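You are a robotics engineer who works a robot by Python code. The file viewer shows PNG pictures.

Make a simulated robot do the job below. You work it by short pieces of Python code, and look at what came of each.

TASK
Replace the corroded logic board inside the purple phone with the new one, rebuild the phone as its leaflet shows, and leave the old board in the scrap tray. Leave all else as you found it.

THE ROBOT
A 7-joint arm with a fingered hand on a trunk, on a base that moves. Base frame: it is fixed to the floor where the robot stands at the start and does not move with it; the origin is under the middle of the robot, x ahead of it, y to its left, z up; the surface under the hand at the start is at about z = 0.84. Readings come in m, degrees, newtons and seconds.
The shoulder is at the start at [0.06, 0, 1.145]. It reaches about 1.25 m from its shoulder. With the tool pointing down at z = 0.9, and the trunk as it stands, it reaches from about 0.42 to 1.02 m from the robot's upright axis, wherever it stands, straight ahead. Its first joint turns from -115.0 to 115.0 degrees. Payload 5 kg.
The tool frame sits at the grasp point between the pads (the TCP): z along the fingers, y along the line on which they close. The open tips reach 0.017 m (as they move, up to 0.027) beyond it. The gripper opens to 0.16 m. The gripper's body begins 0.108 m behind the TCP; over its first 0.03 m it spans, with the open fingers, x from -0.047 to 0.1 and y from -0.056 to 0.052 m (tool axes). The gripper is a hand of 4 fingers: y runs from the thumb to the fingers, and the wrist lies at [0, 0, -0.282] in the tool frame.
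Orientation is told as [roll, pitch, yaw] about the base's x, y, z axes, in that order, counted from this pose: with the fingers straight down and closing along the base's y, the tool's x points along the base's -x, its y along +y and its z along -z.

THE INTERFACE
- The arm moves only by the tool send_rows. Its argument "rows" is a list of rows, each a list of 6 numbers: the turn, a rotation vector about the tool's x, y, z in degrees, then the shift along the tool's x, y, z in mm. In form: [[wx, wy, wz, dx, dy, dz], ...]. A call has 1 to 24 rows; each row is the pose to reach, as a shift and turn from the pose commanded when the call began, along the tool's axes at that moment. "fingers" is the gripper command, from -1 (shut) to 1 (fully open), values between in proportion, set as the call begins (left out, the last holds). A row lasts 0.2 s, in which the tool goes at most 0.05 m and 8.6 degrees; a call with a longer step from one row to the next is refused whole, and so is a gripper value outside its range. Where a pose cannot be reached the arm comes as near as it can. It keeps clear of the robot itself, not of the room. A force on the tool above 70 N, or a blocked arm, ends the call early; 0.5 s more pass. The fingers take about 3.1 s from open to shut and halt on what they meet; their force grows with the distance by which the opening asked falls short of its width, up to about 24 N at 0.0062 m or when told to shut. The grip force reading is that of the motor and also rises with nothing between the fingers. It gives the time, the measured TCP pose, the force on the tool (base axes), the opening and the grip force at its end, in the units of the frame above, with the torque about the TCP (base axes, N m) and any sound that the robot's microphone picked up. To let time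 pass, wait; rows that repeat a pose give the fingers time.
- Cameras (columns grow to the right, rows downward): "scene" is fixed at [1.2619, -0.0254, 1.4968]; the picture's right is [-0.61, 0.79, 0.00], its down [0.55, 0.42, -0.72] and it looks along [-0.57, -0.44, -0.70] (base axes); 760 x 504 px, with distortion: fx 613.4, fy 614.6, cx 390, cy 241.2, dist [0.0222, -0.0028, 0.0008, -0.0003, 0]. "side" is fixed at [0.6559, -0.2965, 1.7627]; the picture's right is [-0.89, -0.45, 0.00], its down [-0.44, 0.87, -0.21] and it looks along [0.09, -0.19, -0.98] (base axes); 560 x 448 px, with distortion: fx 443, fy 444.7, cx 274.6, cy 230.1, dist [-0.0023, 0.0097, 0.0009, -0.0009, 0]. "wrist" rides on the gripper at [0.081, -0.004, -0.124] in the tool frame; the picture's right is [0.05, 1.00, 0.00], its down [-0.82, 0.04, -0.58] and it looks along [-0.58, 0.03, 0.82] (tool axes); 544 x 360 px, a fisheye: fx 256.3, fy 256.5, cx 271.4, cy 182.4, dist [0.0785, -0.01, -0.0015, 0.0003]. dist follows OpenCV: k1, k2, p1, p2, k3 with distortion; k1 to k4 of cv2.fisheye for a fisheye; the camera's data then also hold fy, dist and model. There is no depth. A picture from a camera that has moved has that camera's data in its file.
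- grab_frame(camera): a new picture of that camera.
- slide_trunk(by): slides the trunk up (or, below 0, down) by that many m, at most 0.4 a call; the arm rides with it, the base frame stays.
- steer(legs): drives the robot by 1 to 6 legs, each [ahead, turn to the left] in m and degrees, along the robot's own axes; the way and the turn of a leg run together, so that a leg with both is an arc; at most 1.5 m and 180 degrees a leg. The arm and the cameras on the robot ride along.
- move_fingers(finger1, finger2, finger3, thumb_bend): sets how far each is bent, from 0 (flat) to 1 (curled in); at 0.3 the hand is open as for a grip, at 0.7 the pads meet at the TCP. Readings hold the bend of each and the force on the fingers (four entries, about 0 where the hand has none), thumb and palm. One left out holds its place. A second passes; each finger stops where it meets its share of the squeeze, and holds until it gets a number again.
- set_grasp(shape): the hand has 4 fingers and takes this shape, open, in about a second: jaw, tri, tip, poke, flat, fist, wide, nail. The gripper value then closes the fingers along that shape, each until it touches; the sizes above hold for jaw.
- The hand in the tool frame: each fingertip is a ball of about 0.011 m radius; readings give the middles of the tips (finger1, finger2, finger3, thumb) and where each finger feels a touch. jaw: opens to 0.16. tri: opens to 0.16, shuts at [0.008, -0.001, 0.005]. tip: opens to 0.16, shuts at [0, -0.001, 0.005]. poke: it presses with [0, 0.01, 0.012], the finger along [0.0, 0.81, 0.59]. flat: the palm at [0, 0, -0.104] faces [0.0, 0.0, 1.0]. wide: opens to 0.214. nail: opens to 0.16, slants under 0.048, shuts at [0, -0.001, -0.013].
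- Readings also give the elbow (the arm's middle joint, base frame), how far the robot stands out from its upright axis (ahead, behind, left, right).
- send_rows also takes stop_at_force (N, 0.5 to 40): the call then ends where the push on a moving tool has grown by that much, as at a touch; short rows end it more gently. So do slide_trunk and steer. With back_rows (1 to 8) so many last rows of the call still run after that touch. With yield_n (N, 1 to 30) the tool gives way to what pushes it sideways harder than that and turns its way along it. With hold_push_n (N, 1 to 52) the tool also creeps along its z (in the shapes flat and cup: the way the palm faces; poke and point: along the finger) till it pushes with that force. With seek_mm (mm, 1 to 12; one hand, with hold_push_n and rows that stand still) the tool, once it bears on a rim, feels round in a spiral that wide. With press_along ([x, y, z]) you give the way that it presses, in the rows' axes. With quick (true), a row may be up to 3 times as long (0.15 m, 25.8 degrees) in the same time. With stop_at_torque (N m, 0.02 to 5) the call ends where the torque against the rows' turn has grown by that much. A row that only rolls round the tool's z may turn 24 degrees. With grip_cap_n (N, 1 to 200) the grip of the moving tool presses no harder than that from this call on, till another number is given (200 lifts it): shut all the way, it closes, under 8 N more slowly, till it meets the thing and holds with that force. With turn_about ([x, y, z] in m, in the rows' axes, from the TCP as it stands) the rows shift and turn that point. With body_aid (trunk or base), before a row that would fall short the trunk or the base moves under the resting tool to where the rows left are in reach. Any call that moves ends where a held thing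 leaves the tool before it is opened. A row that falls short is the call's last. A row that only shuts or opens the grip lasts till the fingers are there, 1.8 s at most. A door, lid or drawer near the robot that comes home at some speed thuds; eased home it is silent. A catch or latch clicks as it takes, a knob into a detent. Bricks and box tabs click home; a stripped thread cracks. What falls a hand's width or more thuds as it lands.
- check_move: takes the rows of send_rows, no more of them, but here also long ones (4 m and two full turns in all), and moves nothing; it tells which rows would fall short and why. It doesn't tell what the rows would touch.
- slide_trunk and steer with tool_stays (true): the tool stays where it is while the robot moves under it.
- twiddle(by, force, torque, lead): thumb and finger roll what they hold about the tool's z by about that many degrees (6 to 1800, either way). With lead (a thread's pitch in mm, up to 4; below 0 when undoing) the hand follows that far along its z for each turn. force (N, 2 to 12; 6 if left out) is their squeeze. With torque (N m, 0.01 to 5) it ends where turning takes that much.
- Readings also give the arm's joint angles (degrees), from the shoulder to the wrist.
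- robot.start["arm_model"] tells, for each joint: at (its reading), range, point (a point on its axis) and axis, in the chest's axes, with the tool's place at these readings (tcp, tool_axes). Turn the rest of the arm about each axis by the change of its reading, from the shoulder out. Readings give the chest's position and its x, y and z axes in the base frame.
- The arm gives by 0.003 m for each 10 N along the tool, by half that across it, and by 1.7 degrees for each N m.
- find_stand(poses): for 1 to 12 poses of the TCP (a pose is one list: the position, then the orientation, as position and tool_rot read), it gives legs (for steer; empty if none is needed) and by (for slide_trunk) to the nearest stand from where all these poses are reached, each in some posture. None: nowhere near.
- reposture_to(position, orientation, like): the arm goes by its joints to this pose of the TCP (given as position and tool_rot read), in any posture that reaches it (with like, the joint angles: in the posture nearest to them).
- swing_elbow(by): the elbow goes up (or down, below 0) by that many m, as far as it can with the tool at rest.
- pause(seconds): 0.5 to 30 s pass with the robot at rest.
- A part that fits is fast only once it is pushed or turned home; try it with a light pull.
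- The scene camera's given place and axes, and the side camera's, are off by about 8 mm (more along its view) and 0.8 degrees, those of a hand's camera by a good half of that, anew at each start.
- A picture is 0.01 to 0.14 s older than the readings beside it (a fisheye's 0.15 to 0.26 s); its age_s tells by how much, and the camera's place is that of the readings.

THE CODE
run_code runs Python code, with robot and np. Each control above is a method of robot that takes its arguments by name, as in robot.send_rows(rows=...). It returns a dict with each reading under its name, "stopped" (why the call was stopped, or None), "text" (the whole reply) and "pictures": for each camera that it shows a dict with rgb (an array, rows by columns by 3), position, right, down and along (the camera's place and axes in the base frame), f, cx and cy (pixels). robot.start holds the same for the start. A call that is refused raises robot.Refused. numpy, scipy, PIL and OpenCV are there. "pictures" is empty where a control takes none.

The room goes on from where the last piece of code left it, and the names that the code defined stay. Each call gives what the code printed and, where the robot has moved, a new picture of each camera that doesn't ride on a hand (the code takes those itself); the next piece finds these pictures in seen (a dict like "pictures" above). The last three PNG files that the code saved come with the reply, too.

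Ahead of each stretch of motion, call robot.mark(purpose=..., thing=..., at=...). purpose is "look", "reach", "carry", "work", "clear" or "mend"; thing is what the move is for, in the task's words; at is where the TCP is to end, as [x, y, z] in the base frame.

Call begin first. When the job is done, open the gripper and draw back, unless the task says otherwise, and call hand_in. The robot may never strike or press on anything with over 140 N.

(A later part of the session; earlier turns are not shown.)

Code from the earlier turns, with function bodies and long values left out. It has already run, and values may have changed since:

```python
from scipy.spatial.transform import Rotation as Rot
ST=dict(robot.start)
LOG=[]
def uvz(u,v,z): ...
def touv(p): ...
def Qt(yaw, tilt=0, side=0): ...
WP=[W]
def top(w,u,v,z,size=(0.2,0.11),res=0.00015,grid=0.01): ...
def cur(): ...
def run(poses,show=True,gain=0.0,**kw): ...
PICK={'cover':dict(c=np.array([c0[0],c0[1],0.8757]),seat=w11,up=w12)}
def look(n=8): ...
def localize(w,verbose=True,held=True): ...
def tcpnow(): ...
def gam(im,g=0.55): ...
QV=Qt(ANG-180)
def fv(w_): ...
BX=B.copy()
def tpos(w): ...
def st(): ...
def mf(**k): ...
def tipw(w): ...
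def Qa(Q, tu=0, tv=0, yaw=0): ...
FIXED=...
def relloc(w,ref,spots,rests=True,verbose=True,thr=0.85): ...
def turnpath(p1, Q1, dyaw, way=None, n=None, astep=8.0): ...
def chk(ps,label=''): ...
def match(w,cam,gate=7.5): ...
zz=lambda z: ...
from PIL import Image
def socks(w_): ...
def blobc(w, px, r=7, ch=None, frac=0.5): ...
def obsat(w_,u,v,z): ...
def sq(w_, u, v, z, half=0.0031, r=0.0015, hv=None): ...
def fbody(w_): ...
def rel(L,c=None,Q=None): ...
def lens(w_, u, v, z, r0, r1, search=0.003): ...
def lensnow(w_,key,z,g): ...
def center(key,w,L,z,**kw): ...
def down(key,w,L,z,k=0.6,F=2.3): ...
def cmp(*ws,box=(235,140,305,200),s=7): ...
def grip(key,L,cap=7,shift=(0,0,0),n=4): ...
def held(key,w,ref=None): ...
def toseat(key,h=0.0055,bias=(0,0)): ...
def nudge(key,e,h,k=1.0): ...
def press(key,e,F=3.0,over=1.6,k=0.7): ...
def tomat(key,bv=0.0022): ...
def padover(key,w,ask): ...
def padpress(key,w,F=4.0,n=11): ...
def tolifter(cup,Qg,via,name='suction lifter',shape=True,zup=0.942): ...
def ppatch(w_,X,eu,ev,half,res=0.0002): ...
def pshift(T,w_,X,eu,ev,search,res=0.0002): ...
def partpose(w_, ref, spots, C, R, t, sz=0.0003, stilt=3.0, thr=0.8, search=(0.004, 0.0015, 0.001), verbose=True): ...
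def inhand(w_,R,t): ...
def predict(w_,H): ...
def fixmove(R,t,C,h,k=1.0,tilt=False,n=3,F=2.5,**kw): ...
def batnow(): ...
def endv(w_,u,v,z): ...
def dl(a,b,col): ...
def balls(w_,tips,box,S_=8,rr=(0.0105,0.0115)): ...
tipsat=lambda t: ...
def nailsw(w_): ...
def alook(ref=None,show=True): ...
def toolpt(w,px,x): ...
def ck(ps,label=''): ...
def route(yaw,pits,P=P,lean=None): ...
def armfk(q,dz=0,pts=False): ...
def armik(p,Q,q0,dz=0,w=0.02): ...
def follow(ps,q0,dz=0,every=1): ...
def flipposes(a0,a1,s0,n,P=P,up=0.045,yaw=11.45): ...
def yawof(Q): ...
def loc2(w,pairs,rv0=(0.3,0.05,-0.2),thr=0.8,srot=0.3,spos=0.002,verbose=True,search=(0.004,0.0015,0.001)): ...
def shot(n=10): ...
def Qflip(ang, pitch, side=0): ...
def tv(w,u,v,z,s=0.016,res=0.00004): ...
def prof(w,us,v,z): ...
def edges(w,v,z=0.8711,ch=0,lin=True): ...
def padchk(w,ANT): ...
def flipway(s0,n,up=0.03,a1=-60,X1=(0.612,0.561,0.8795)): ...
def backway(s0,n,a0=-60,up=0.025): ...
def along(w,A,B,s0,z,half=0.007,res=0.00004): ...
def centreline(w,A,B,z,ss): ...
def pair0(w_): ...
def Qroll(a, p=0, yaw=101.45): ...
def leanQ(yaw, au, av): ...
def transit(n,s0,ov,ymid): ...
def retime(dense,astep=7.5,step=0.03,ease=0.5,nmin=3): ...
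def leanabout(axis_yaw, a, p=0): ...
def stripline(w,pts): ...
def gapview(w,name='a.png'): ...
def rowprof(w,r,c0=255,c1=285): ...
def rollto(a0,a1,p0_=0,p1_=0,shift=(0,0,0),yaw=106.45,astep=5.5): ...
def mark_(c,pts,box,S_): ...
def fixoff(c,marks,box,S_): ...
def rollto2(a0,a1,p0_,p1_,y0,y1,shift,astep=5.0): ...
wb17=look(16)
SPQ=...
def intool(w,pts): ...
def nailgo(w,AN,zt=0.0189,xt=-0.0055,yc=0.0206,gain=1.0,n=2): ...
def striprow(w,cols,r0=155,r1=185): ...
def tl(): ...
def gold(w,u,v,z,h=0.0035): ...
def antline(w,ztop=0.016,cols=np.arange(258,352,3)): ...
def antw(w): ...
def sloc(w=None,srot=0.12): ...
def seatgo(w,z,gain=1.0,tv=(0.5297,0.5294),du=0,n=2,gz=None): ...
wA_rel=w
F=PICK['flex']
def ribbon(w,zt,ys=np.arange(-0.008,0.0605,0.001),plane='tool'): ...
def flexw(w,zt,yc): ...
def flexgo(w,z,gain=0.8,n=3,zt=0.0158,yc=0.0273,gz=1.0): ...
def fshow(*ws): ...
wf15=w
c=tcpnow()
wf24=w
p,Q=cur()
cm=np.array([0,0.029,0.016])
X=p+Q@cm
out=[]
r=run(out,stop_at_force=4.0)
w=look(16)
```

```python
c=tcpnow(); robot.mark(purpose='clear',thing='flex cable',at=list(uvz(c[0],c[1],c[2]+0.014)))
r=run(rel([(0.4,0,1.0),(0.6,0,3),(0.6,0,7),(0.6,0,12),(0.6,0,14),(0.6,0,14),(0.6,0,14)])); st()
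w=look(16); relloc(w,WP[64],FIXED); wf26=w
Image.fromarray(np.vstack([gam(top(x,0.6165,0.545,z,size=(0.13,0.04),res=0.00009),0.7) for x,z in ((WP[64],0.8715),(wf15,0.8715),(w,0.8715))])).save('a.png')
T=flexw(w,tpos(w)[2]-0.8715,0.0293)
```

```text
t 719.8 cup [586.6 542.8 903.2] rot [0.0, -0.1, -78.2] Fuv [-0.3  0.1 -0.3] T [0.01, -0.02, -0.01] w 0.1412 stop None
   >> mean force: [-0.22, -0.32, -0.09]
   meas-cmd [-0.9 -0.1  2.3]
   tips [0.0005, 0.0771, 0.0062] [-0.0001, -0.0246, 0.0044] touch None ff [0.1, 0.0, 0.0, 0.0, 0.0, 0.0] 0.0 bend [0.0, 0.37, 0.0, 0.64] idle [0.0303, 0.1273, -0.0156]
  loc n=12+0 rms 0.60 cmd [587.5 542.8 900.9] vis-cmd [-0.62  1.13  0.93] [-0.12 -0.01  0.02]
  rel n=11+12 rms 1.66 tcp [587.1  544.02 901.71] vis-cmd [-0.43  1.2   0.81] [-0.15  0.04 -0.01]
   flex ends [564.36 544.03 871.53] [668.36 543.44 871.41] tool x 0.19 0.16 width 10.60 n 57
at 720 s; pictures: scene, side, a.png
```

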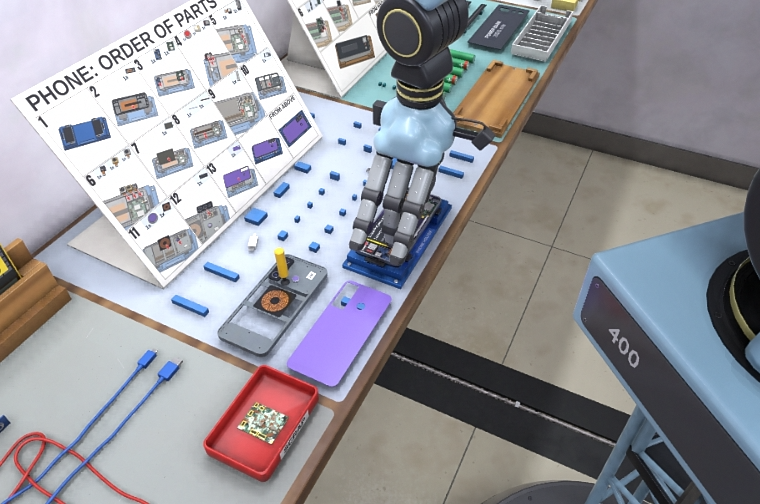

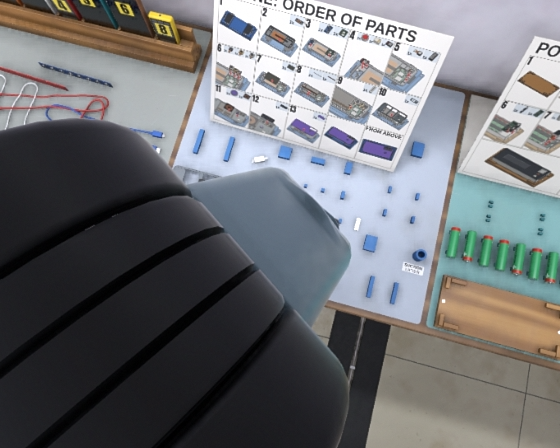

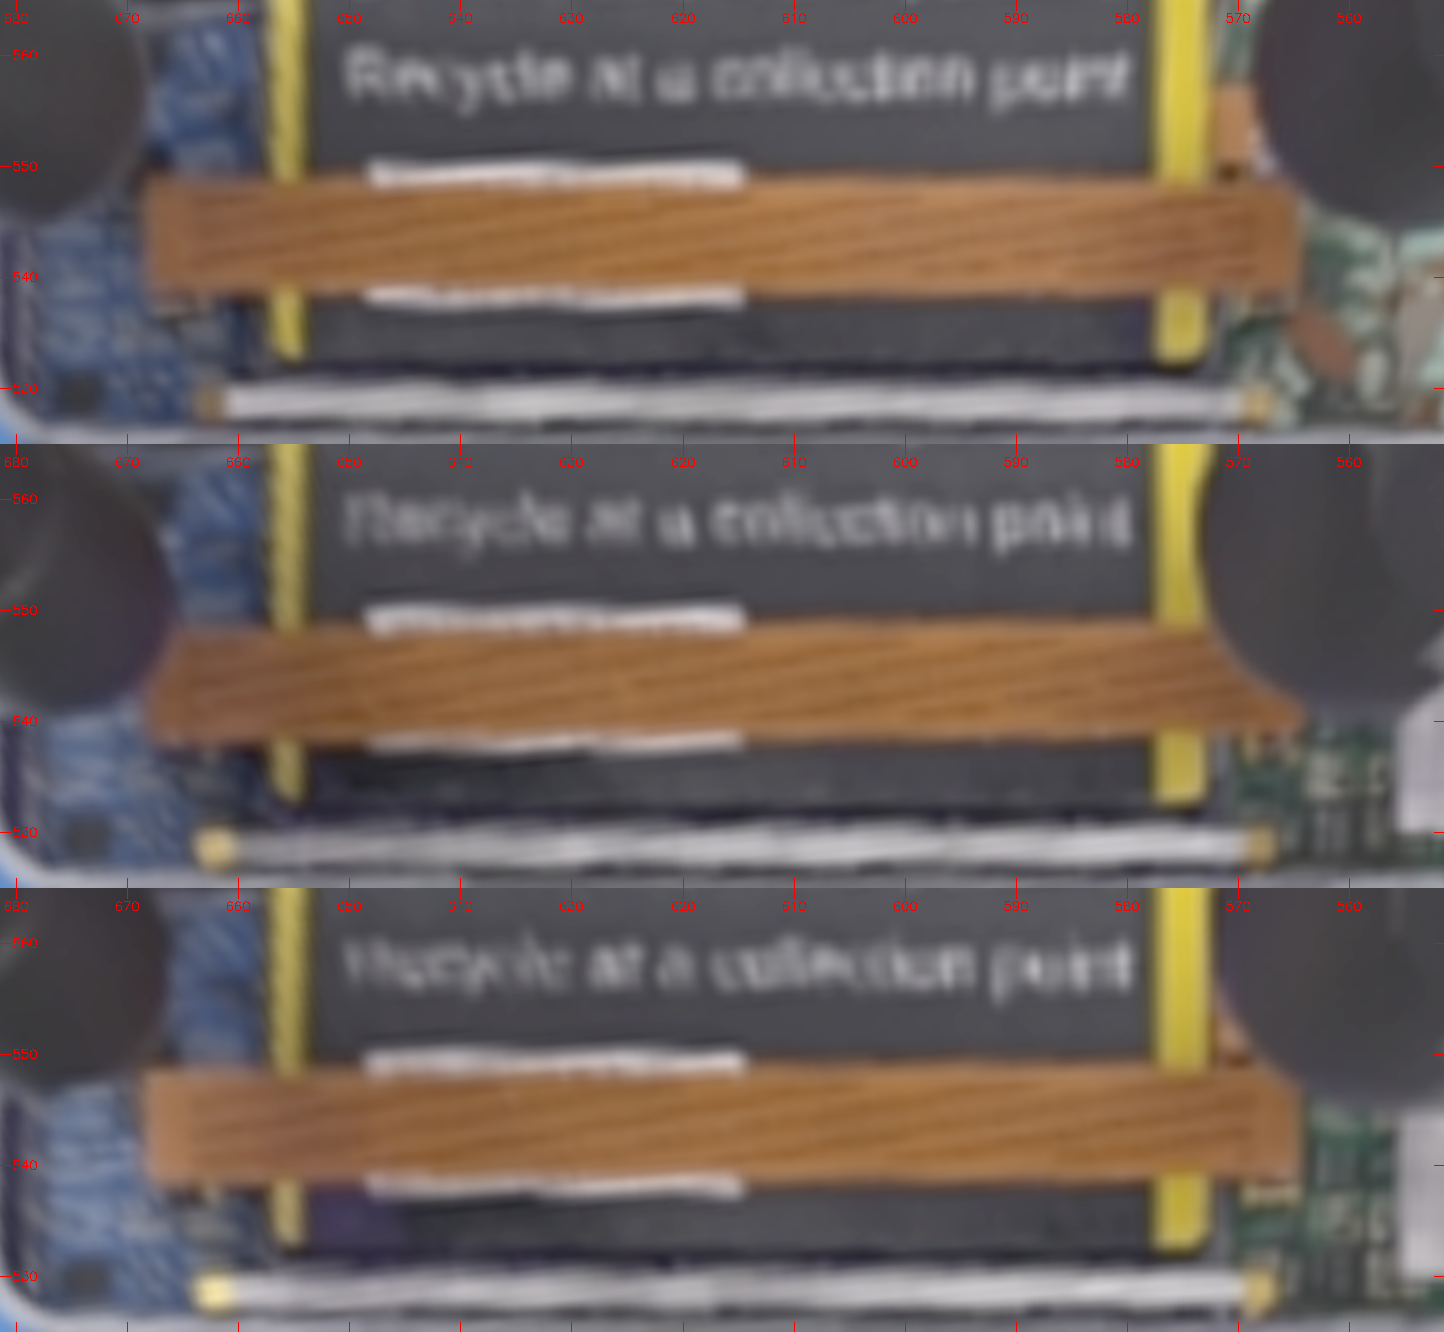

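```python
B=PICK['bracket']
for i in range(58,76):
    l=LOG[i]; print(i,l['clock'],(touv(np.array(l['position']))*1000).round(1),l['tool_rot'],'F',touv(np.array(l['force'])).round(1),'w',l['width'],'ff',l['finger forces'][1],l['finger forces'][4],'tips',l['fingertips'][1],l['fingertips'][3],'touch',l.get('touch'),l['shape'])
idx={k:[i for i,x in enumerate(WP) if x is B[k]][0] for k in ('seat','up','rest','left')}; print(idx)
for i in range(52,65): x=WP[i]; print(i,(touv(x['tcp'][0])*1000).round(1),(tpos(x)*1000).round(2), round(yawof(x['tcp'][1]),1))
ims=[gam(np.array(Image.fromarray(WP[i]['rgb']).crop((205,110,335,210)).resize((520,400),Image.LANCZOS)),0.7) for i in range(55,64)]
Image.fromarray(np.vstack([np.hstack(ims[k:k+3]) for k in (0,3,6)])).save('a.png')
```

```text
58 125.8 [565.7 548.1 902.7] [0.4, 0.0, -168.5] F [-0.6  0.3  0.2] w 0.0001 ff 0.0 0.0 tips [-0.0002, 0.006, -0.0119] [-0.001, -0.0125, -0.0132] touch None nail
59 126.7 [565.7 548.  902.5] [0.3, 0.0, -168.5] F [-0.8 -0.2 -1.2] w 0.1592 ff 0.0 0.1 tips [0.0003, 0.0881, 0.007] [0.0, -0.0886, 0.0054] touch None tip
60 132.6 [565.9 549.9 895.5] [0.3, 0.0, -168.5] F [-0.4 -0.3 -0.5] w 0.017 ff 0.0 0.0 tips [-0.0004, 0.0173, 0.0058] [-0.0001, -0.0205, 0.0037] touch None tip
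61 135.4 [563.  549.7 887.5] [0.2, 0.0, -168.5] F [-0.1 -0.1  1.9] w 0.0151 ff 0.0 3.6 tips [-0.0004, 0.0173, 0.0058] [-0.0002, -0.0202, 0.0045] touch [None, None, None, [0.0029, -0.0238, 0.018]] tip
62 135.9 [564.5 549.6 890.7] [0.3, 0.0, -168.5] F [ 0.5 -0.2 -0.5] w 0.015 ff 0.1 0.0 tips [-0.0004, 0.0173, 0.0058] [-0.0004, -0.0211, 0.0056] touch None tip
63 136.9 [565.6 553.1 890.8] [0.3, 0.0, -168.5] F [0.2 1.  0. ] w 0.0071 ff 0.0 0.0 tips [-0.0006, 0.0116, 0.0043] [0.0001, -0.0148, 0.0024] touch None tip
64 139.7 [565.2 553.4 886.8] [0.3, 0.0, -168.5] F [ 0.8 -0.3  2.6] w 0.0139 ff 0.0 2.5 tips [0.0001, 0.0173, 0.0059] [0.0005, -0.0193, 0.0047] touch [None, None, None, [-0.0005, -0.0199, 0.0154]] tip
65 141.8 [566.1 551.4 888. ] [0.0, 0.1, -168.2] F [-0.5 -3.4  2.5] w 0.0046 ff 12.3 17.2 tips [-0.0001, 0.0116, 0.0061] [0.0003, -0.019, 0.0047] touch [None, [-0.0002, 0.0093, 0.0183], None, [0.0063, -0.0201, 0.019]] tip
66 143.3 [562.5 553.4 888. ] [0.2, 0.0, -168.5] F [0.3 0.6 0.8] w 0.0139 ff 0.1 0.0 tips [-0.0007, 0.017, 0.0061] [-0.0003, -0.0191, 0.0044] touch None tip
67 145.6 [562.  552.5 887.8] [0.1, 0.0, -168.5] F [ 0.1 -2.2  0.4] w 0.0028 ff 7.2 10.2 tips [0.0004, 0.0124, 0.0056] [0.0005, -0.0157, 0.0051] touch [None, [0.0016, 0.0099, 0.0186], None, [0.0034, -0.0168, 0.0192]] tip
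68 147.6 [562.4 552.5 894.4] [0.2, 0.0, -168.5] F [-0.1  0.4  0.5] w 0.0028 ff 13.1 13.3 tips [0.0, 0.0131, 0.0053] [-0.0001, -0.0132, 0.0052] touch [None, [0.0035, 0.0107, 0.0175], None, [0.0029, -0.0165, 0.0184]] tip
69 150.0 [474.  672.1 865.2] [0.2, 0.0, -168.5] F [ 0.  -0.2  0.5] w 0.0027 ff 13.1 13.3 tips [0.0, 0.0131, 0.0053] [0.0003, -0.0135, 0.0045] touch [None, [0.0029, 0.0103, 0.0184], None, [0.0029, -0.0157, 0.0187]] tip
70 152.1 [474.4 671.5 861.1] [0.2, 0.0, -168.5] F [-0.5 -0.2  1.8] w 0.0026 ff 13.1 13.6 tips [0.0, 0.0131, 0.0053] [0.0003, -0.0135, 0.0045] touch [None, [0.0027, 0.011, 0.0179], None, [0.0037, -0.016, 0.0191]] tip
71 154.1 [474.6 672.2 885.3] [0.3, 0.0, -168.5] F [ 1.   0.3 -0.6] w 0.0169 ff 0.1 0.1 tips [0.0006, 0.019, 0.0057] [0.0001, -0.0219, 0.0038] touch None tip
72 158.8 [618.4 544.  897.3] [-0.1, -0.1, -78.3] F [-0.3  0.3  0.3] w 0.0844 ff 0.0 0.0 tips [-0.0001, 0.053, 0.0067] [0.0, -0.0549, 0.0043] touch None tip
73 159.8 [618.2 544.  897.4] [-0.1, -0.1, -78.3] F [-0.6 -0.4  0.2] w 0.1425 ff 0.0 0.0 tips [-0.0002, 0.0737, 0.0057] [0.0001, -0.0286, 0.0038] touch None fingers
74 160.8 [594.7 543.4 891. ] [-0.4, -0.4, -78.7] F [-0.5 -0.3  1.2] w 0.1426 ff 0.0 0.0 tips [-0.0002, 0.0737, 0.0057] [0.0001, -0.0286, 0.0038] touch None fingers
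75 163.1 [591.9 543.7 886.1] [-0.4, -0.3, -78.7] F [ 1.4 -1.   1.4] w 0.1424 ff 1.5 0.1 tips [0.0003, 0.0742, 0.0069] [-0.0002, -0.0287, 0.0025] touch [None, [0.0003, 0.0744, 0.0158], None, None] fingers
{'seat': 60, 'up': 61, 'rest': 62, 'left': 63}
52 [564. 549. 869.] [565.79 549.67 868.79] -168.6
53 [564. 549. 897.] [565.86 549.9  896.97] -168.6
54 [562.1 549.9 887.5] [563.57 550.51 886.75] -168.6
55 [562.1 549.9 887.5] [563.58 550.5  886.75] -168.6
56 [563.8 552.7 891.5] [564.88 552.64 890.13] -168.6
57 [564.1 553.2 886.8] [565.76 553.84 886.6 ] -168.6
58 [564.1 553.2 887.2] [565.66 552.93 887.53] -168.6
59 [561.5 552.4 887.4] [563.6  553.33 888.37] -168.6
60 [561.5 552.4 887.7] [562.77 552.17 887.69] -168.6
61 [561.5 552.1 896. ] [562.09 553.09 894.42] -168.6
62 [472.5 671.  861.1] [474.51 671.83 861.55] -168.6
63 [472.5 671.  885. ] [475.77 672.33 885.86] -168.6
64 [617.  543.5 897. ] [618.12 544.44 898.46] -78.6
at 720 s; pictures: a.png
```

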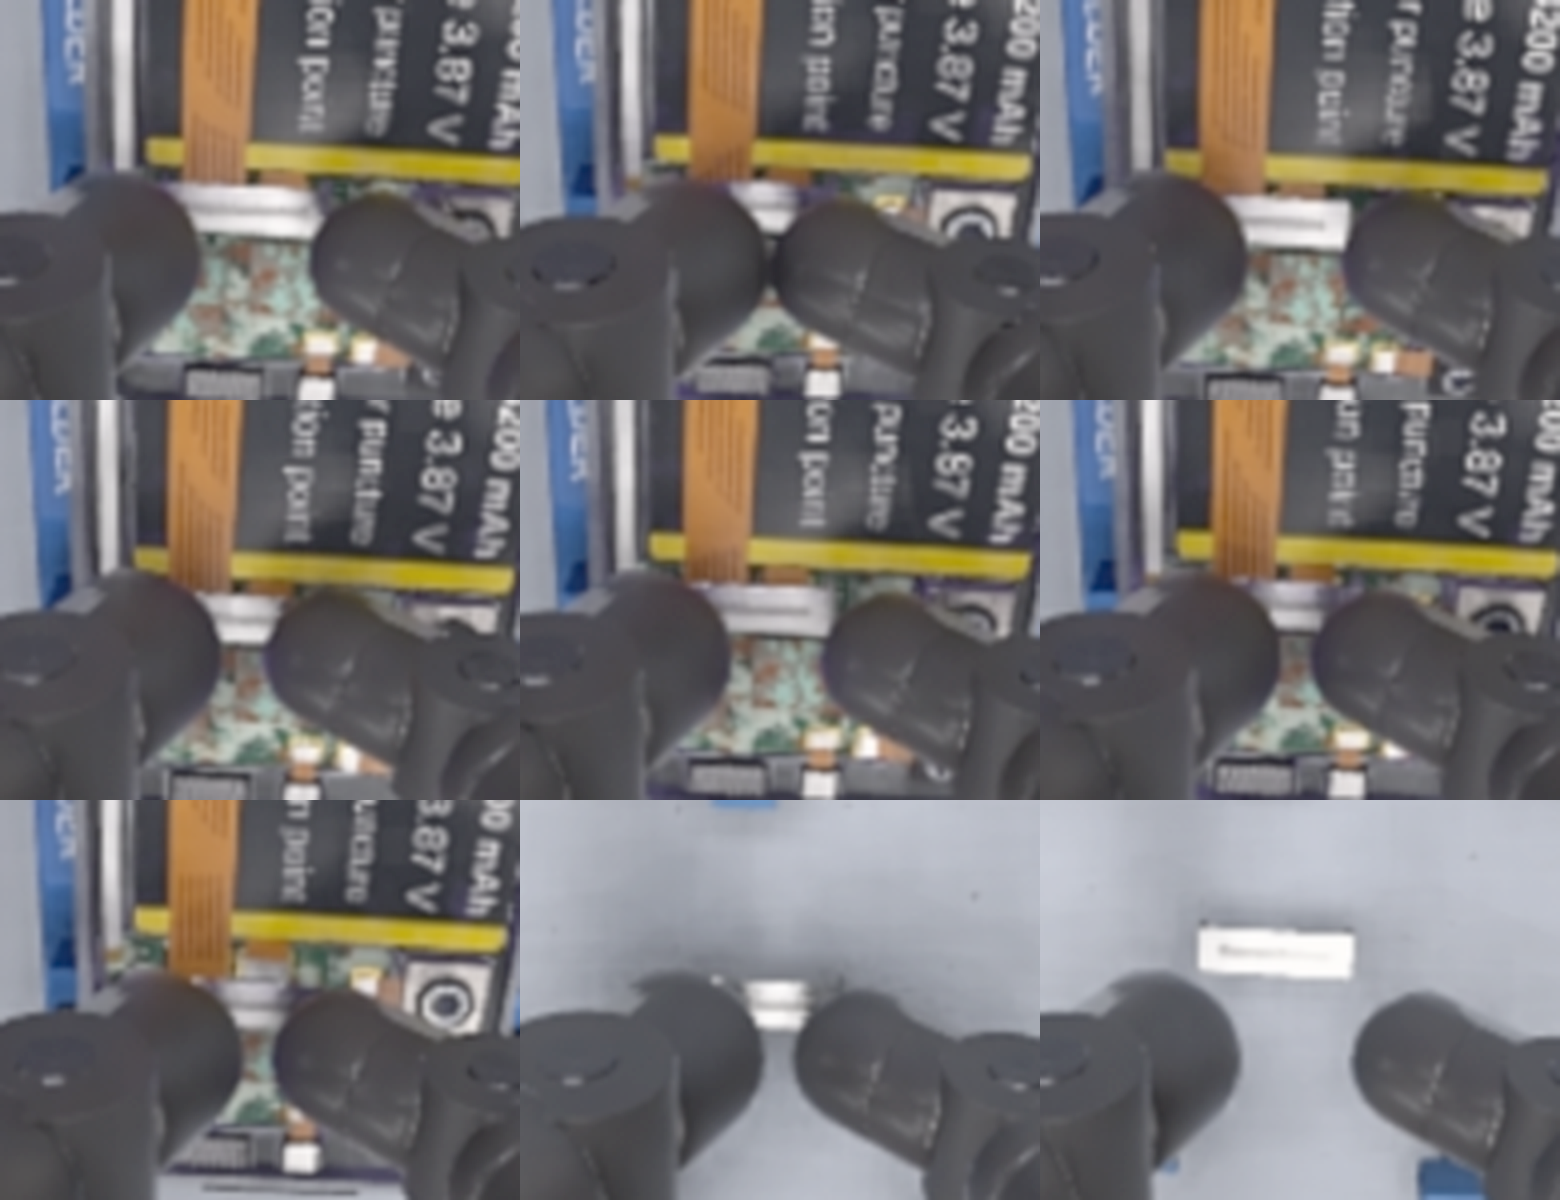

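```python
last=[(i,l['shape']) for i,l in enumerate(LOG) if l['shape']!='fingers'][-1]; print(last)
print(SPQ); print(np.round(Rot.from_matrix(QV@Qt(-168.55).T).as_rotvec(degrees=True),2))
ims=[gam(top(WP[i],0.5655,0.549,0.8724,size=(0.03,0.05),res=0.00008,grid=0.005),0.7) for i in (51,53,57)]
ims.append(gam(top(WP[63],0.4772,0.669,0.8463,size=(0.03,0.05),res=0.00008,grid=0.005),0.9))
ims2=[gam(top(x,0.5655,0.549,0.8685,size=(0.03,0.05),res=0.00008,grid=0.005),0.7) for x in (WP[63],wb17,wA_rel,wf26)]
Image.fromarray(np.vstack([np.hstack(ims),np.hstack(ims2)])).save('a.png')
for i in (49,50,51): x=WP[i]; print(i,(touv(x['tcp'][0])*1000).round(1),(tpos(x)*1000).round(2), round(yawof(x['tcp'][1]),1))
print((tpos(wb17)*1000).round(1),yawof(wb17['tcp'][1]))
```

```text
(283, 'tip')
[(0.59, 0.5885, 0.8711, 0.005), (0.618, 0.5885, 0.8711, 0.005), (0.632, 0.5885, 0.8711, 0.006), (0.644, 0.5885, 0.8711, 0.005), (0.62, 0.5585, 0.8711, 0.005), (0.642, 0.5585, 0.8711, 0.006), (0.642, 0.5685, 0.8711, 0.006), (0.6475, 0.549, 0.8711, 0.004), (0.6475, 0.539, 0.8711, 0.004), (0.632, 0.5445, 0.8711, 0.007), (0.574, 0.593, 0.8711, 0.004), (0.6643, 0.5888, 0.8701, 0.004), (0.677, 0.588, 0.87, 0.004), (0.676, 0.561, 0.87, 0.005), (0.6635, 0.5445, 0.8685, 0.006), (0.563, 0.5855, 0.8715, 0.006), (0.548, 0.5855, 0.8715, 0.006), (0.549, 0.5572, 0.8695, 0.008), (0.695, 0.5227, 0.8505, 0.004), (0.695, 0.5984, 0.8505, 0.004)]
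[0. 0. 0.]
49 [567.5 575.  905. ] [564.04 575.3  903.05] -78.3
50 [566. 552. 888.] [567.53 552.02 887.87] -168.6
51 [564.  549.  868.9] [565.   549.7  868.83] -168.6
[608.2 564.6 900. ] -160.85000000000002
at 720 s; pictures: a.png
```

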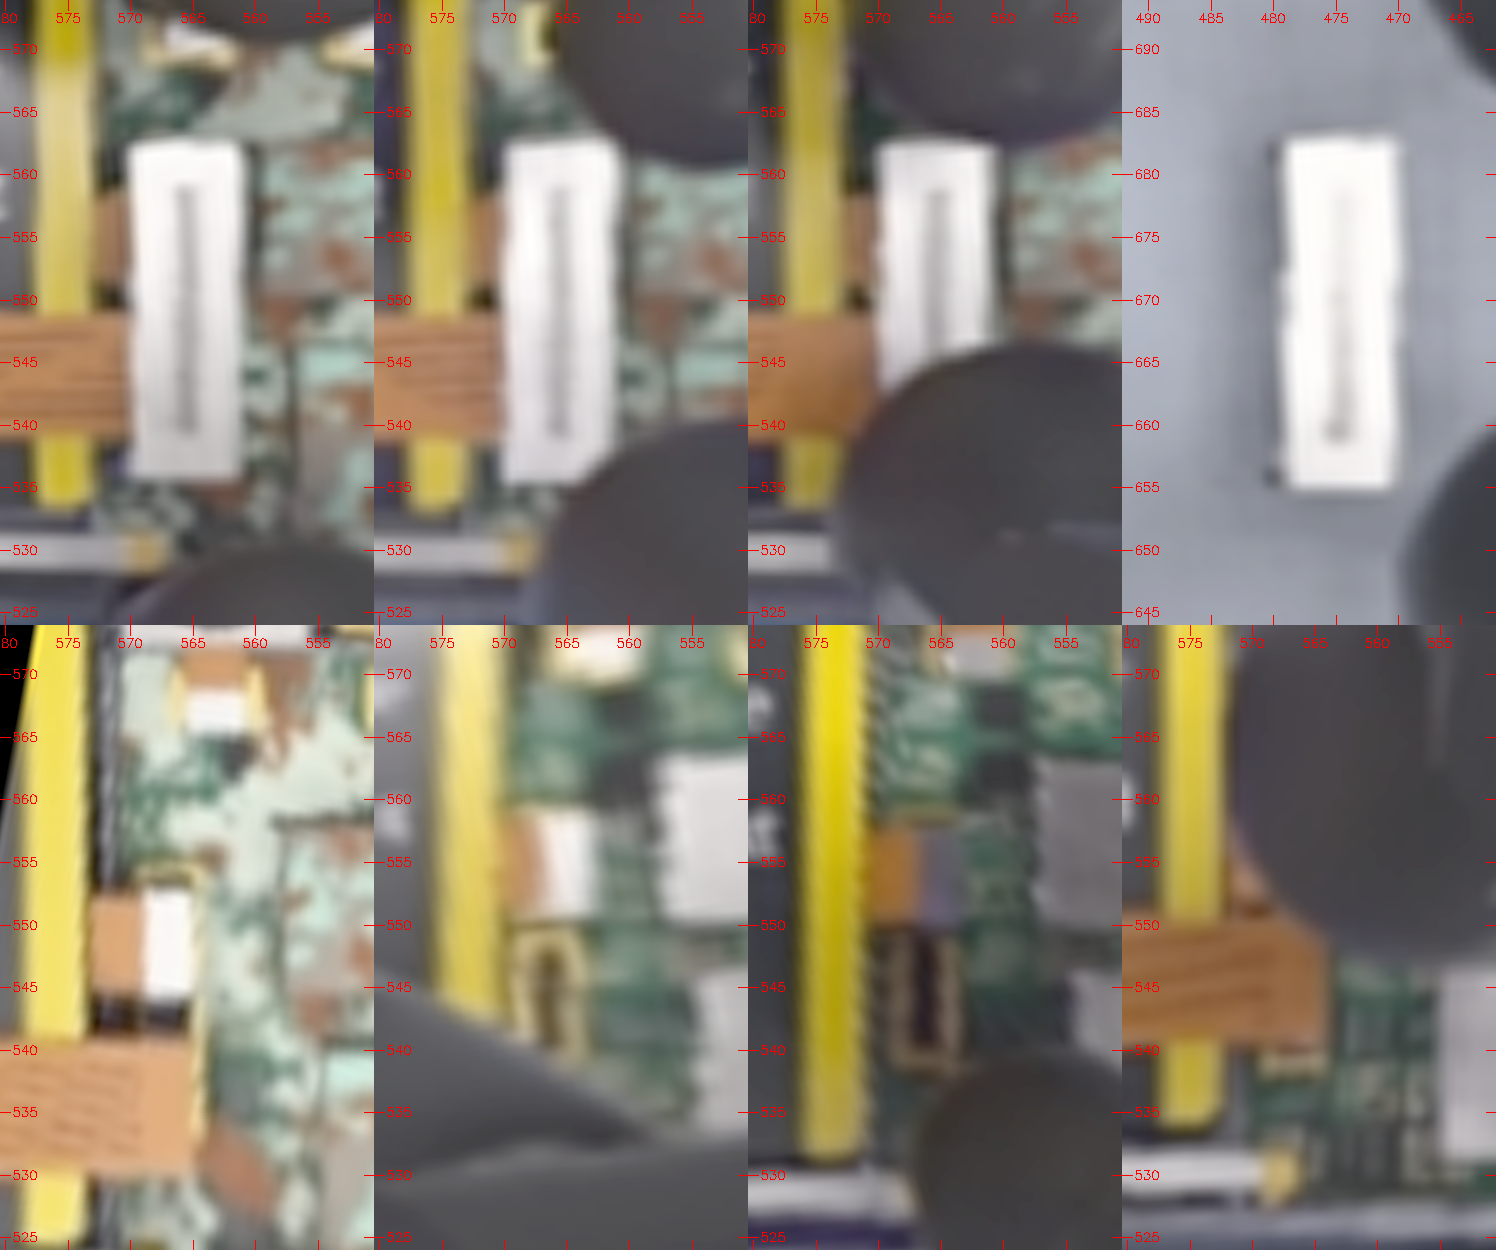

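```python
robot.mark(purpose='reach',thing='connector bracket',at=list(uvz(0.4725,0.672,0.8615)))
c=tcpnow()
tp=turnpath(uvz(0.4715,0.671,0.880),QV,191.45-(yawof(cur()[1])+360),way=[uvz(c[0]-0.015,c[1]+0.015,0.909),uvz(0.478,0.664,0.902)],n=16)
chk(tp)
r=run(tp+tp[-1:]*2,fingers=fv(0.013),grip_cap_n=200); st()
w=look(12); relloc(w,WP[63],[]); wk0=w
Image.fromarray(gam(w['rgb'],0.8)).resize((1088,720),Image.LANCZOS).save('b.png')
Image.fromarray(np.hstack([gam(top(x,0.475,0.669,0.8463,size=(0.04,0.05),res=0.00008,grid=0.005),1.2) for x in (WP[62],WP[63],w)])).save('a.png')
```

```text
every row is in reach
t 723.5 cup [472.3 669.2 881.1] rot [0.0, -0.1, -168.5] Fuv [ 0.1 -0.1 -0.6] T [0.04, 0.01, 0.0] w 0.0134 stop None
   >> mean force: [0.2, 0.16, -0.25]
   meas-cmd [ 0.8 -1.8  1.1]
   tips [-0.0003, 0.0163, 0.0051] [-0.0001, -0.0189, 0.0041] touch None ff [0.0, 0.0, 0.1, 0.0, 0.1, 0.0] 0.0 bend [0.01, 0.67, 0.01, 0.67] idle [0.0302, 0.124, -0.0137]
  loc n=5+0 rms 0.63 cmd [471.5 671.  880. ] vis-cmd [1.84 0.56 1.37] [0.09 0.33 0.29]
  rel n=5+0 rms 0.37 tcp [473.44 671.49 887.  ] vis-cmd [1.94 0.49 7.  ] [0.12 0.18 0.19]
at 724 s; pictures: scene, side, b.png, a.png
```

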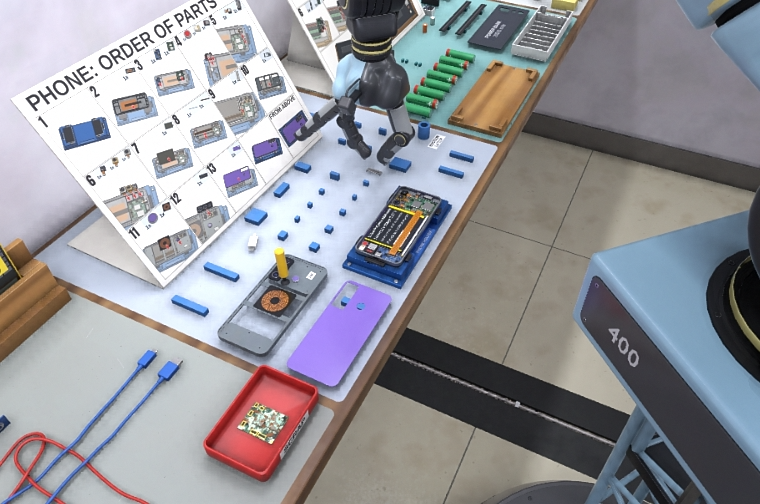

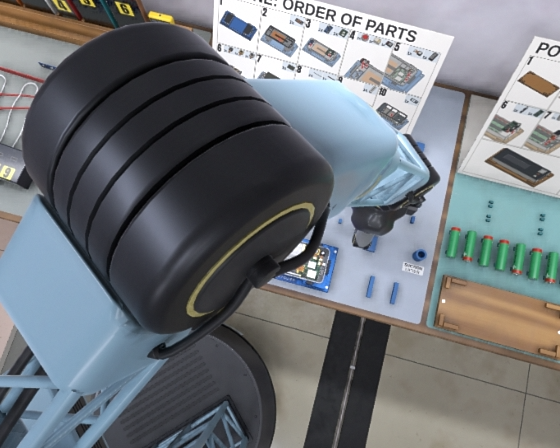

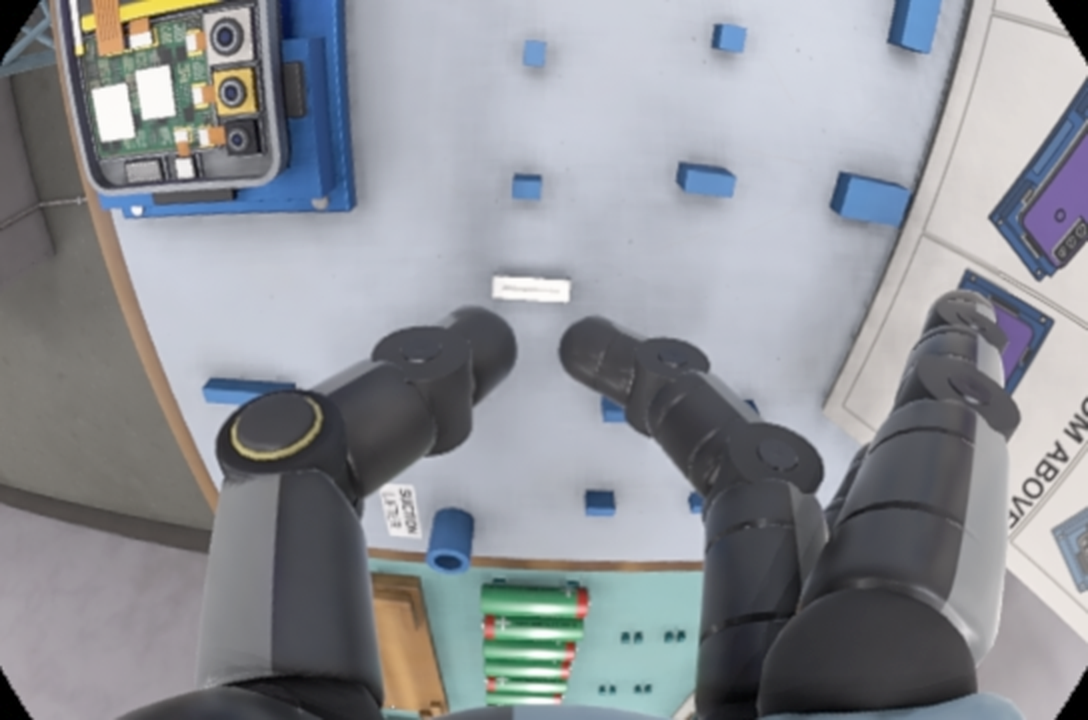

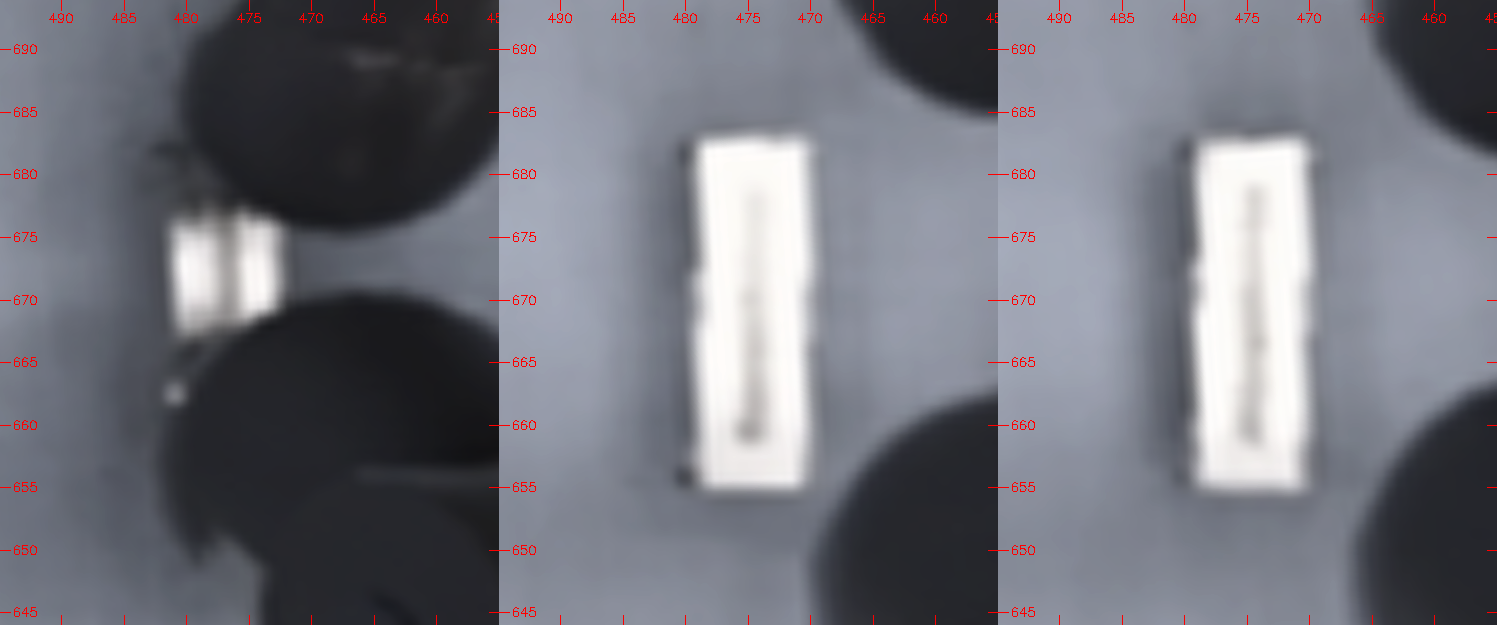

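```python
localize(wk0); print((tpos(wk0)*1000).round(2))
print([ (int(m[0]),np.round(BX[int(m[0])],4).tolist()) for m in match(wk0,wk0)])
localize(WP[62]); 
Image.fromarray(np.hstack([gam(top(x,0.477,0.669,0.8463,size=(0.04,0.05),res=0.00008,grid=0.005),1.2) for x in (WP[62],wk0)])).save('a.png')
print('seat in tool',intool(WP[60],[(0.56545,0.5354,0.8724),(0.56545,0.5627,0.8724)]))
```

```text
loc n=5+0 rms 0.63 cmd [471.5 671.  880. ] vis-cmd [1.84 0.56 1.37] [0.09 0.33 0.29]
[473.34 671.56 881.37]
[(16, [0.3664, 0.7075, 0.0069, 0.012, 0.0107]), (20, [0.5656, 0.7219, 0.0073, 0.0069, 0.008]), (21, [0.5215, 0.7219, 0.007, 0.0155, 0.0111]), (25, [0.5546, 0.6658, 0.0066, 0.0056, 0.008]), (26, [0.5138, 0.6657, 0.006, 0.0081, 0.0081])]
  loc n=5+0 rms 0.61 cmd [472.5 671.  861.1] vis-cmd [2.01 0.83 0.45] [-0.3   0.08  0.12]
seat in tool [array([  2.69, -16.79,  15.27]), array([ 2.64, 10.51, 15.31])]
at 724 s; pictures: a.png
```

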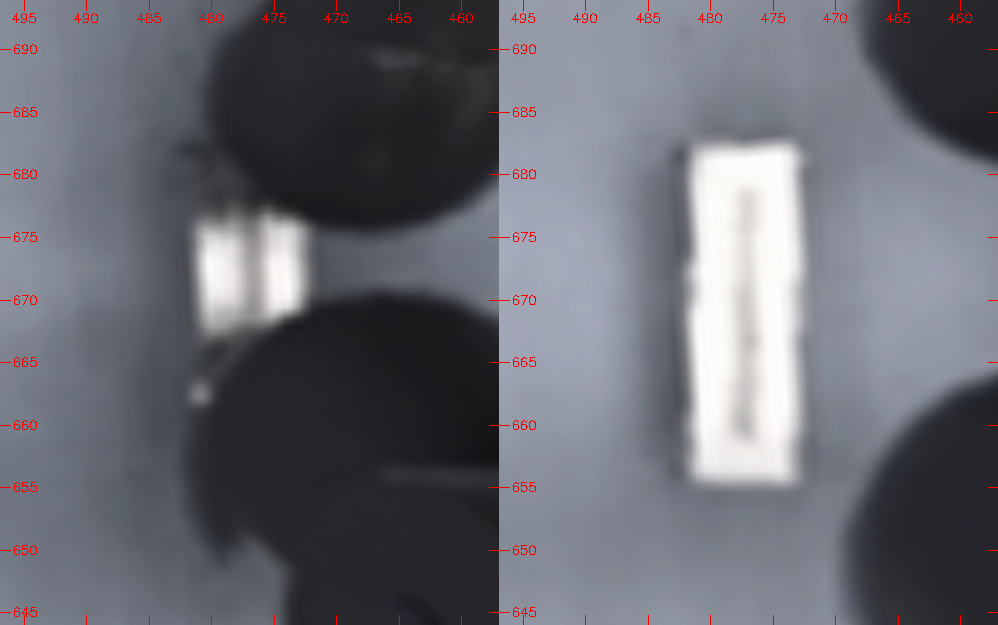

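```python
r=run(rel([(0.4,0.1,-5),(0.6,0.2,-10.5),(0.6,0.2,-14.5),(0.6,0.2,-17),(0.6,0.2,-18.6),(0.6,0.2,-18.6),(0.6,0.2,-18.6)]),stop_at_force=2.3); st()
w=look(12); wk1=w; print((tpos(w)*1000).round(2)); print(intool(w,[(0.4771,0.6553,0.8463),(0.4771,0.6825,0.8463)]))
def kshow(*ws):
    Image.fromarray(np.hstack([gam(np.array(Image.fromarray(x['rgb']).crop((225,125,315,195)).resize((540,420),Image.LANCZOS)),0.7) for x in ws])).save('a.png')
kshow(WP[59],WP[62],w)
```

```text
t 725.1 cup [471.7 671.3 860.1] rot [0.0, -0.1, -168.4] Fuv [ 0.1 -1.2  0. ] T [0.01, 0.01, 0.01] w 0.0134 stop None
   >> mean force: [0.07, 0.17, 0.05]
   meas-cmd [-0.4  0.1 -1.3]
   tips [-0.0003, 0.0163, 0.0051] [-0.0001, -0.0189, 0.0041] touch None ff [0.0, 0.1, 0.1, 0.1, 0.0, 0.0] 0.1 bend [0.01, 0.67, 0.01, 0.67] idle [0.0302, 0.124, -0.0137]
  loc n=5+0 rms 1.04 cmd [472.1 671.2 861.4] vis-cmd [1.09 1.   1.17] [0.06 0.33 0.15]
[473.19 672.2  862.57]
[array([  4.04, -16.86,  16.29]), array([ 3.97, 10.34, 16.23])]
at 725 s; pictures: scene, side, a.png
```

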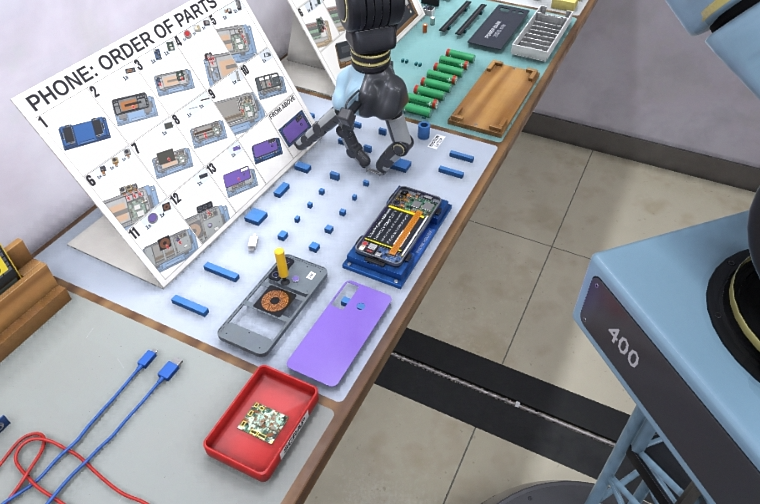

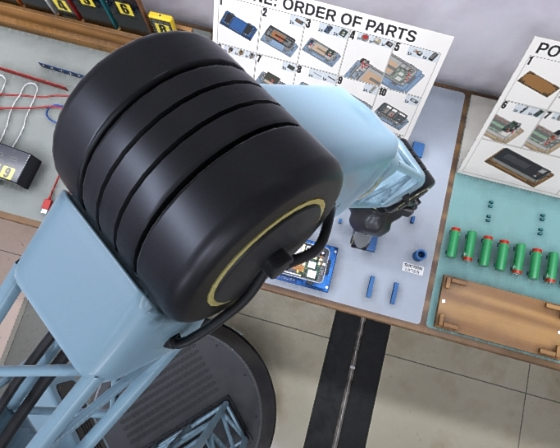

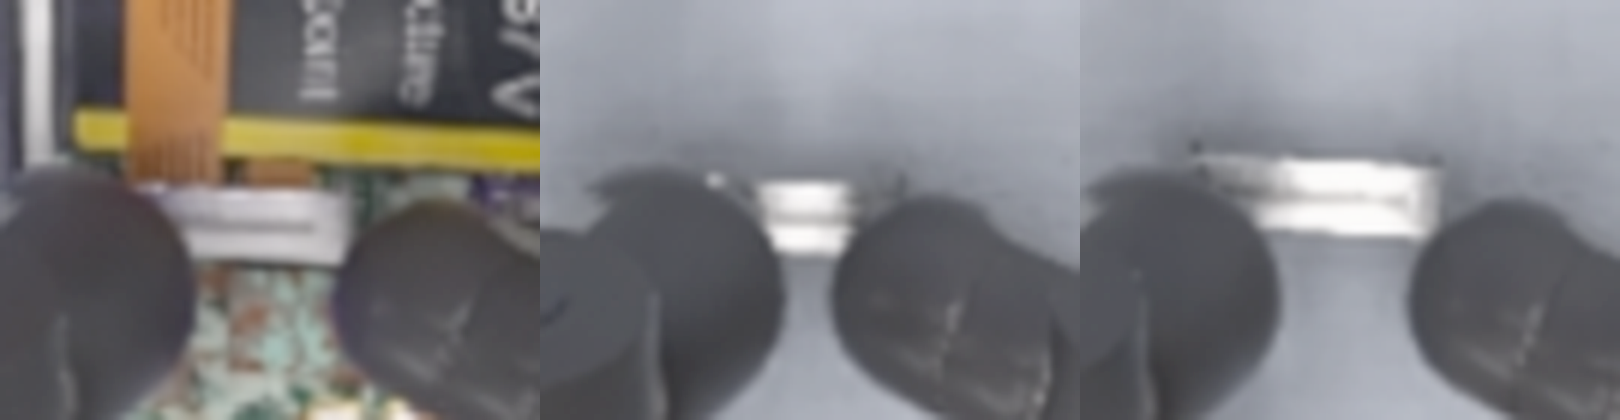

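```python
r=run(rel([(0.6,-0.1,-0.5),(1.0,-0.2,-1.0),(1.0,-0.2,-1.0),(1.0,-0.2,-1.0)]),stop_at_force=2.3); st()
w=look(12); wk2=w; print((tpos(w)*1000).round(2)); print(intool(w,[(0.4771,0.6553,0.8463),(0.4771,0.6825,0.8463)]))
kshow(WP[62],wk1,w)
```

```text
t 726.1 cup [474.2 670.8 860. ] rot [0.0, -0.1, -168.4] Fuv [-0.   0.7  0. ] T [-0.01, -0.01, 0.0] w 0.0134 stop None
   >> mean force: [0.53, -0.08, 0.3]
   meas-cmd [ 1.1 -0.2 -0.4]
   tips [-0.0003, 0.0163, 0.0051] [-0.0001, -0.0189, 0.0041] touch None ff [0.0, 0.1, 0.0, 0.1, 0.0, 0.0] 0.1 bend [0.01, 0.67, 0.01, 0.67] idle [0.0302, 0.124, -0.0137]
  loc n=5+0 rms 0.50 cmd [473.1 671.  860.4] vis-cmd [1.18 1.26 0.44] [0.01 0.24 0.18]
[474.28 672.26 860.84]
[array([  2.93, -16.94,  14.54]), array([ 2.85, 10.26, 14.52])]
at 726 s; pictures: scene, side, a.png
```

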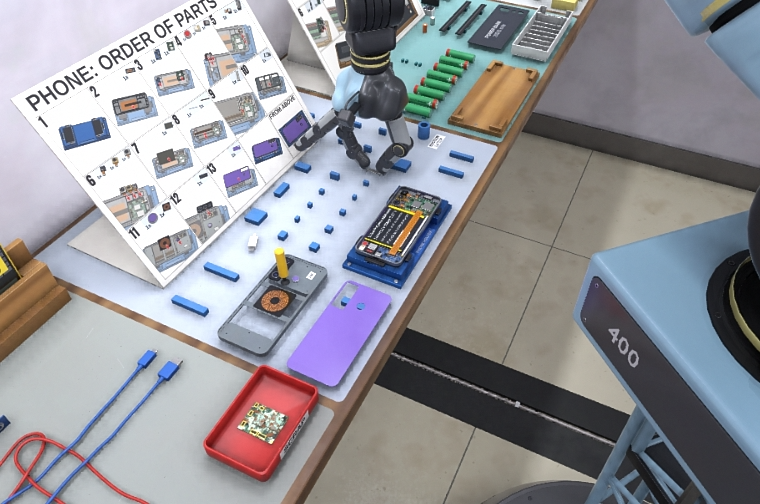

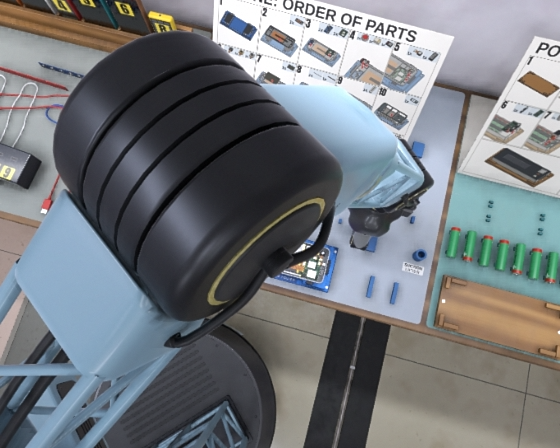

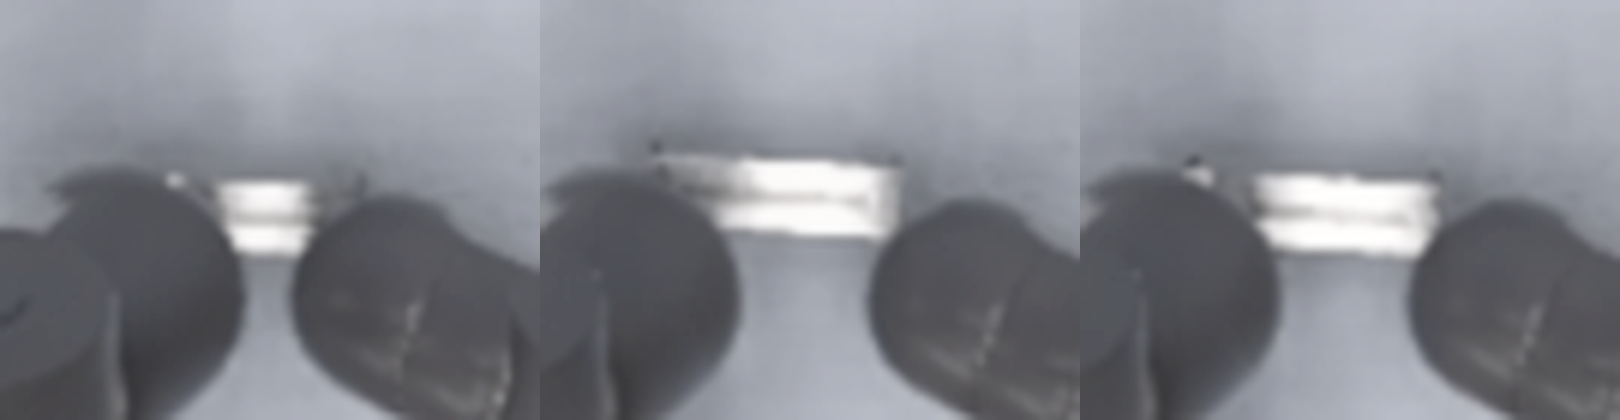

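```python
p,Q=cur(); r=run([(p,Q)]*4,fingers=-1,grip_cap_n=8); st()
w=look(10); wk3=w; tipw(w)
ff=ST['finger forces']
if ff[1]>3 and ff[4]>3:
    robot.mark(purpose='carry',thing='connector bracket',at=list(uvz(0.5626,0.552,0.8877)))
    r=run(rel([(0,0,1.5),(0,0,4),(0,0,9),(0,0,15),(0,0,15),(0,0,15)])); st(); w=look(12); wk4=w
kshow(WP[61],wk3,w)
```

```text
t 728.2 cup [474.2 670.8 860.1] rot [0.0, -0.1, -168.4] Fuv [-0.3  0.  -0.7] T [-0.04, -0.01, 0.02] w 0.0039 stop None
   >> mean force: [0.12, 0.09, 0.24]
   meas-cmd [ 1.1 -0.2 -0.3]
   tips [0.0003, 0.0122, 0.0059] [-0.0003, -0.015, 0.0035] touch [None, [0.0027, 0.0096, 0.0177], None, [0.0033, -0.0167, 0.0191]] ff [0.1, 6.5, 0.1, 0.0, 6.5, 0.0] 8.2 bend [0.2, 0.69, 0.15, 0.69] idle [0.0298, 0.1026, 0.0012]
  loc n=5+0 rms 0.76 cmd [473.1 671.  860.4] vis-cmd [1.18 1.25 0.63] [-0.01  0.32  0.17]
    ball centres: finger [474.6 684.4 855.1] thumb [473.9 657.2 857.5]
    contact [476.9 681.8 843.3]
    contact [477.4 655.5 841.9]
t 729.6 cup [474.2 670.7 876.5] rot [0.0, -0.1, -168.4] Fuv [-0.1 -0.3 -0.5] T [0.04, 0.01, 0.0] w 0.0039 stop None
   >> mean force: [-0.07, 0.32, -0.21]
   meas-cmd [ 1.1 -0.3  1.1]
   tips [0.0003, 0.0122, 0.0059] [-0.0003, -0.015, 0.0035] touch [None, [0.0034, 0.0094, 0.0177], None, [0.0031, -0.0174, 0.0187]] ff [0.0, 6.5, 0.1, 0.0, 6.5, 0.1] 8.1 bend [0.26, 0.69, 0.15, 0.69] idle [0.0303, 0.0954, 0.0047]
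  loc n=5+0 rms 0.51 cmd [473.1 671.  875.4] vis-cmd [1.51 0.76 1.47] [0.06 0.24 0.17]
at 730 s; pictures: scene, side, a.png
```

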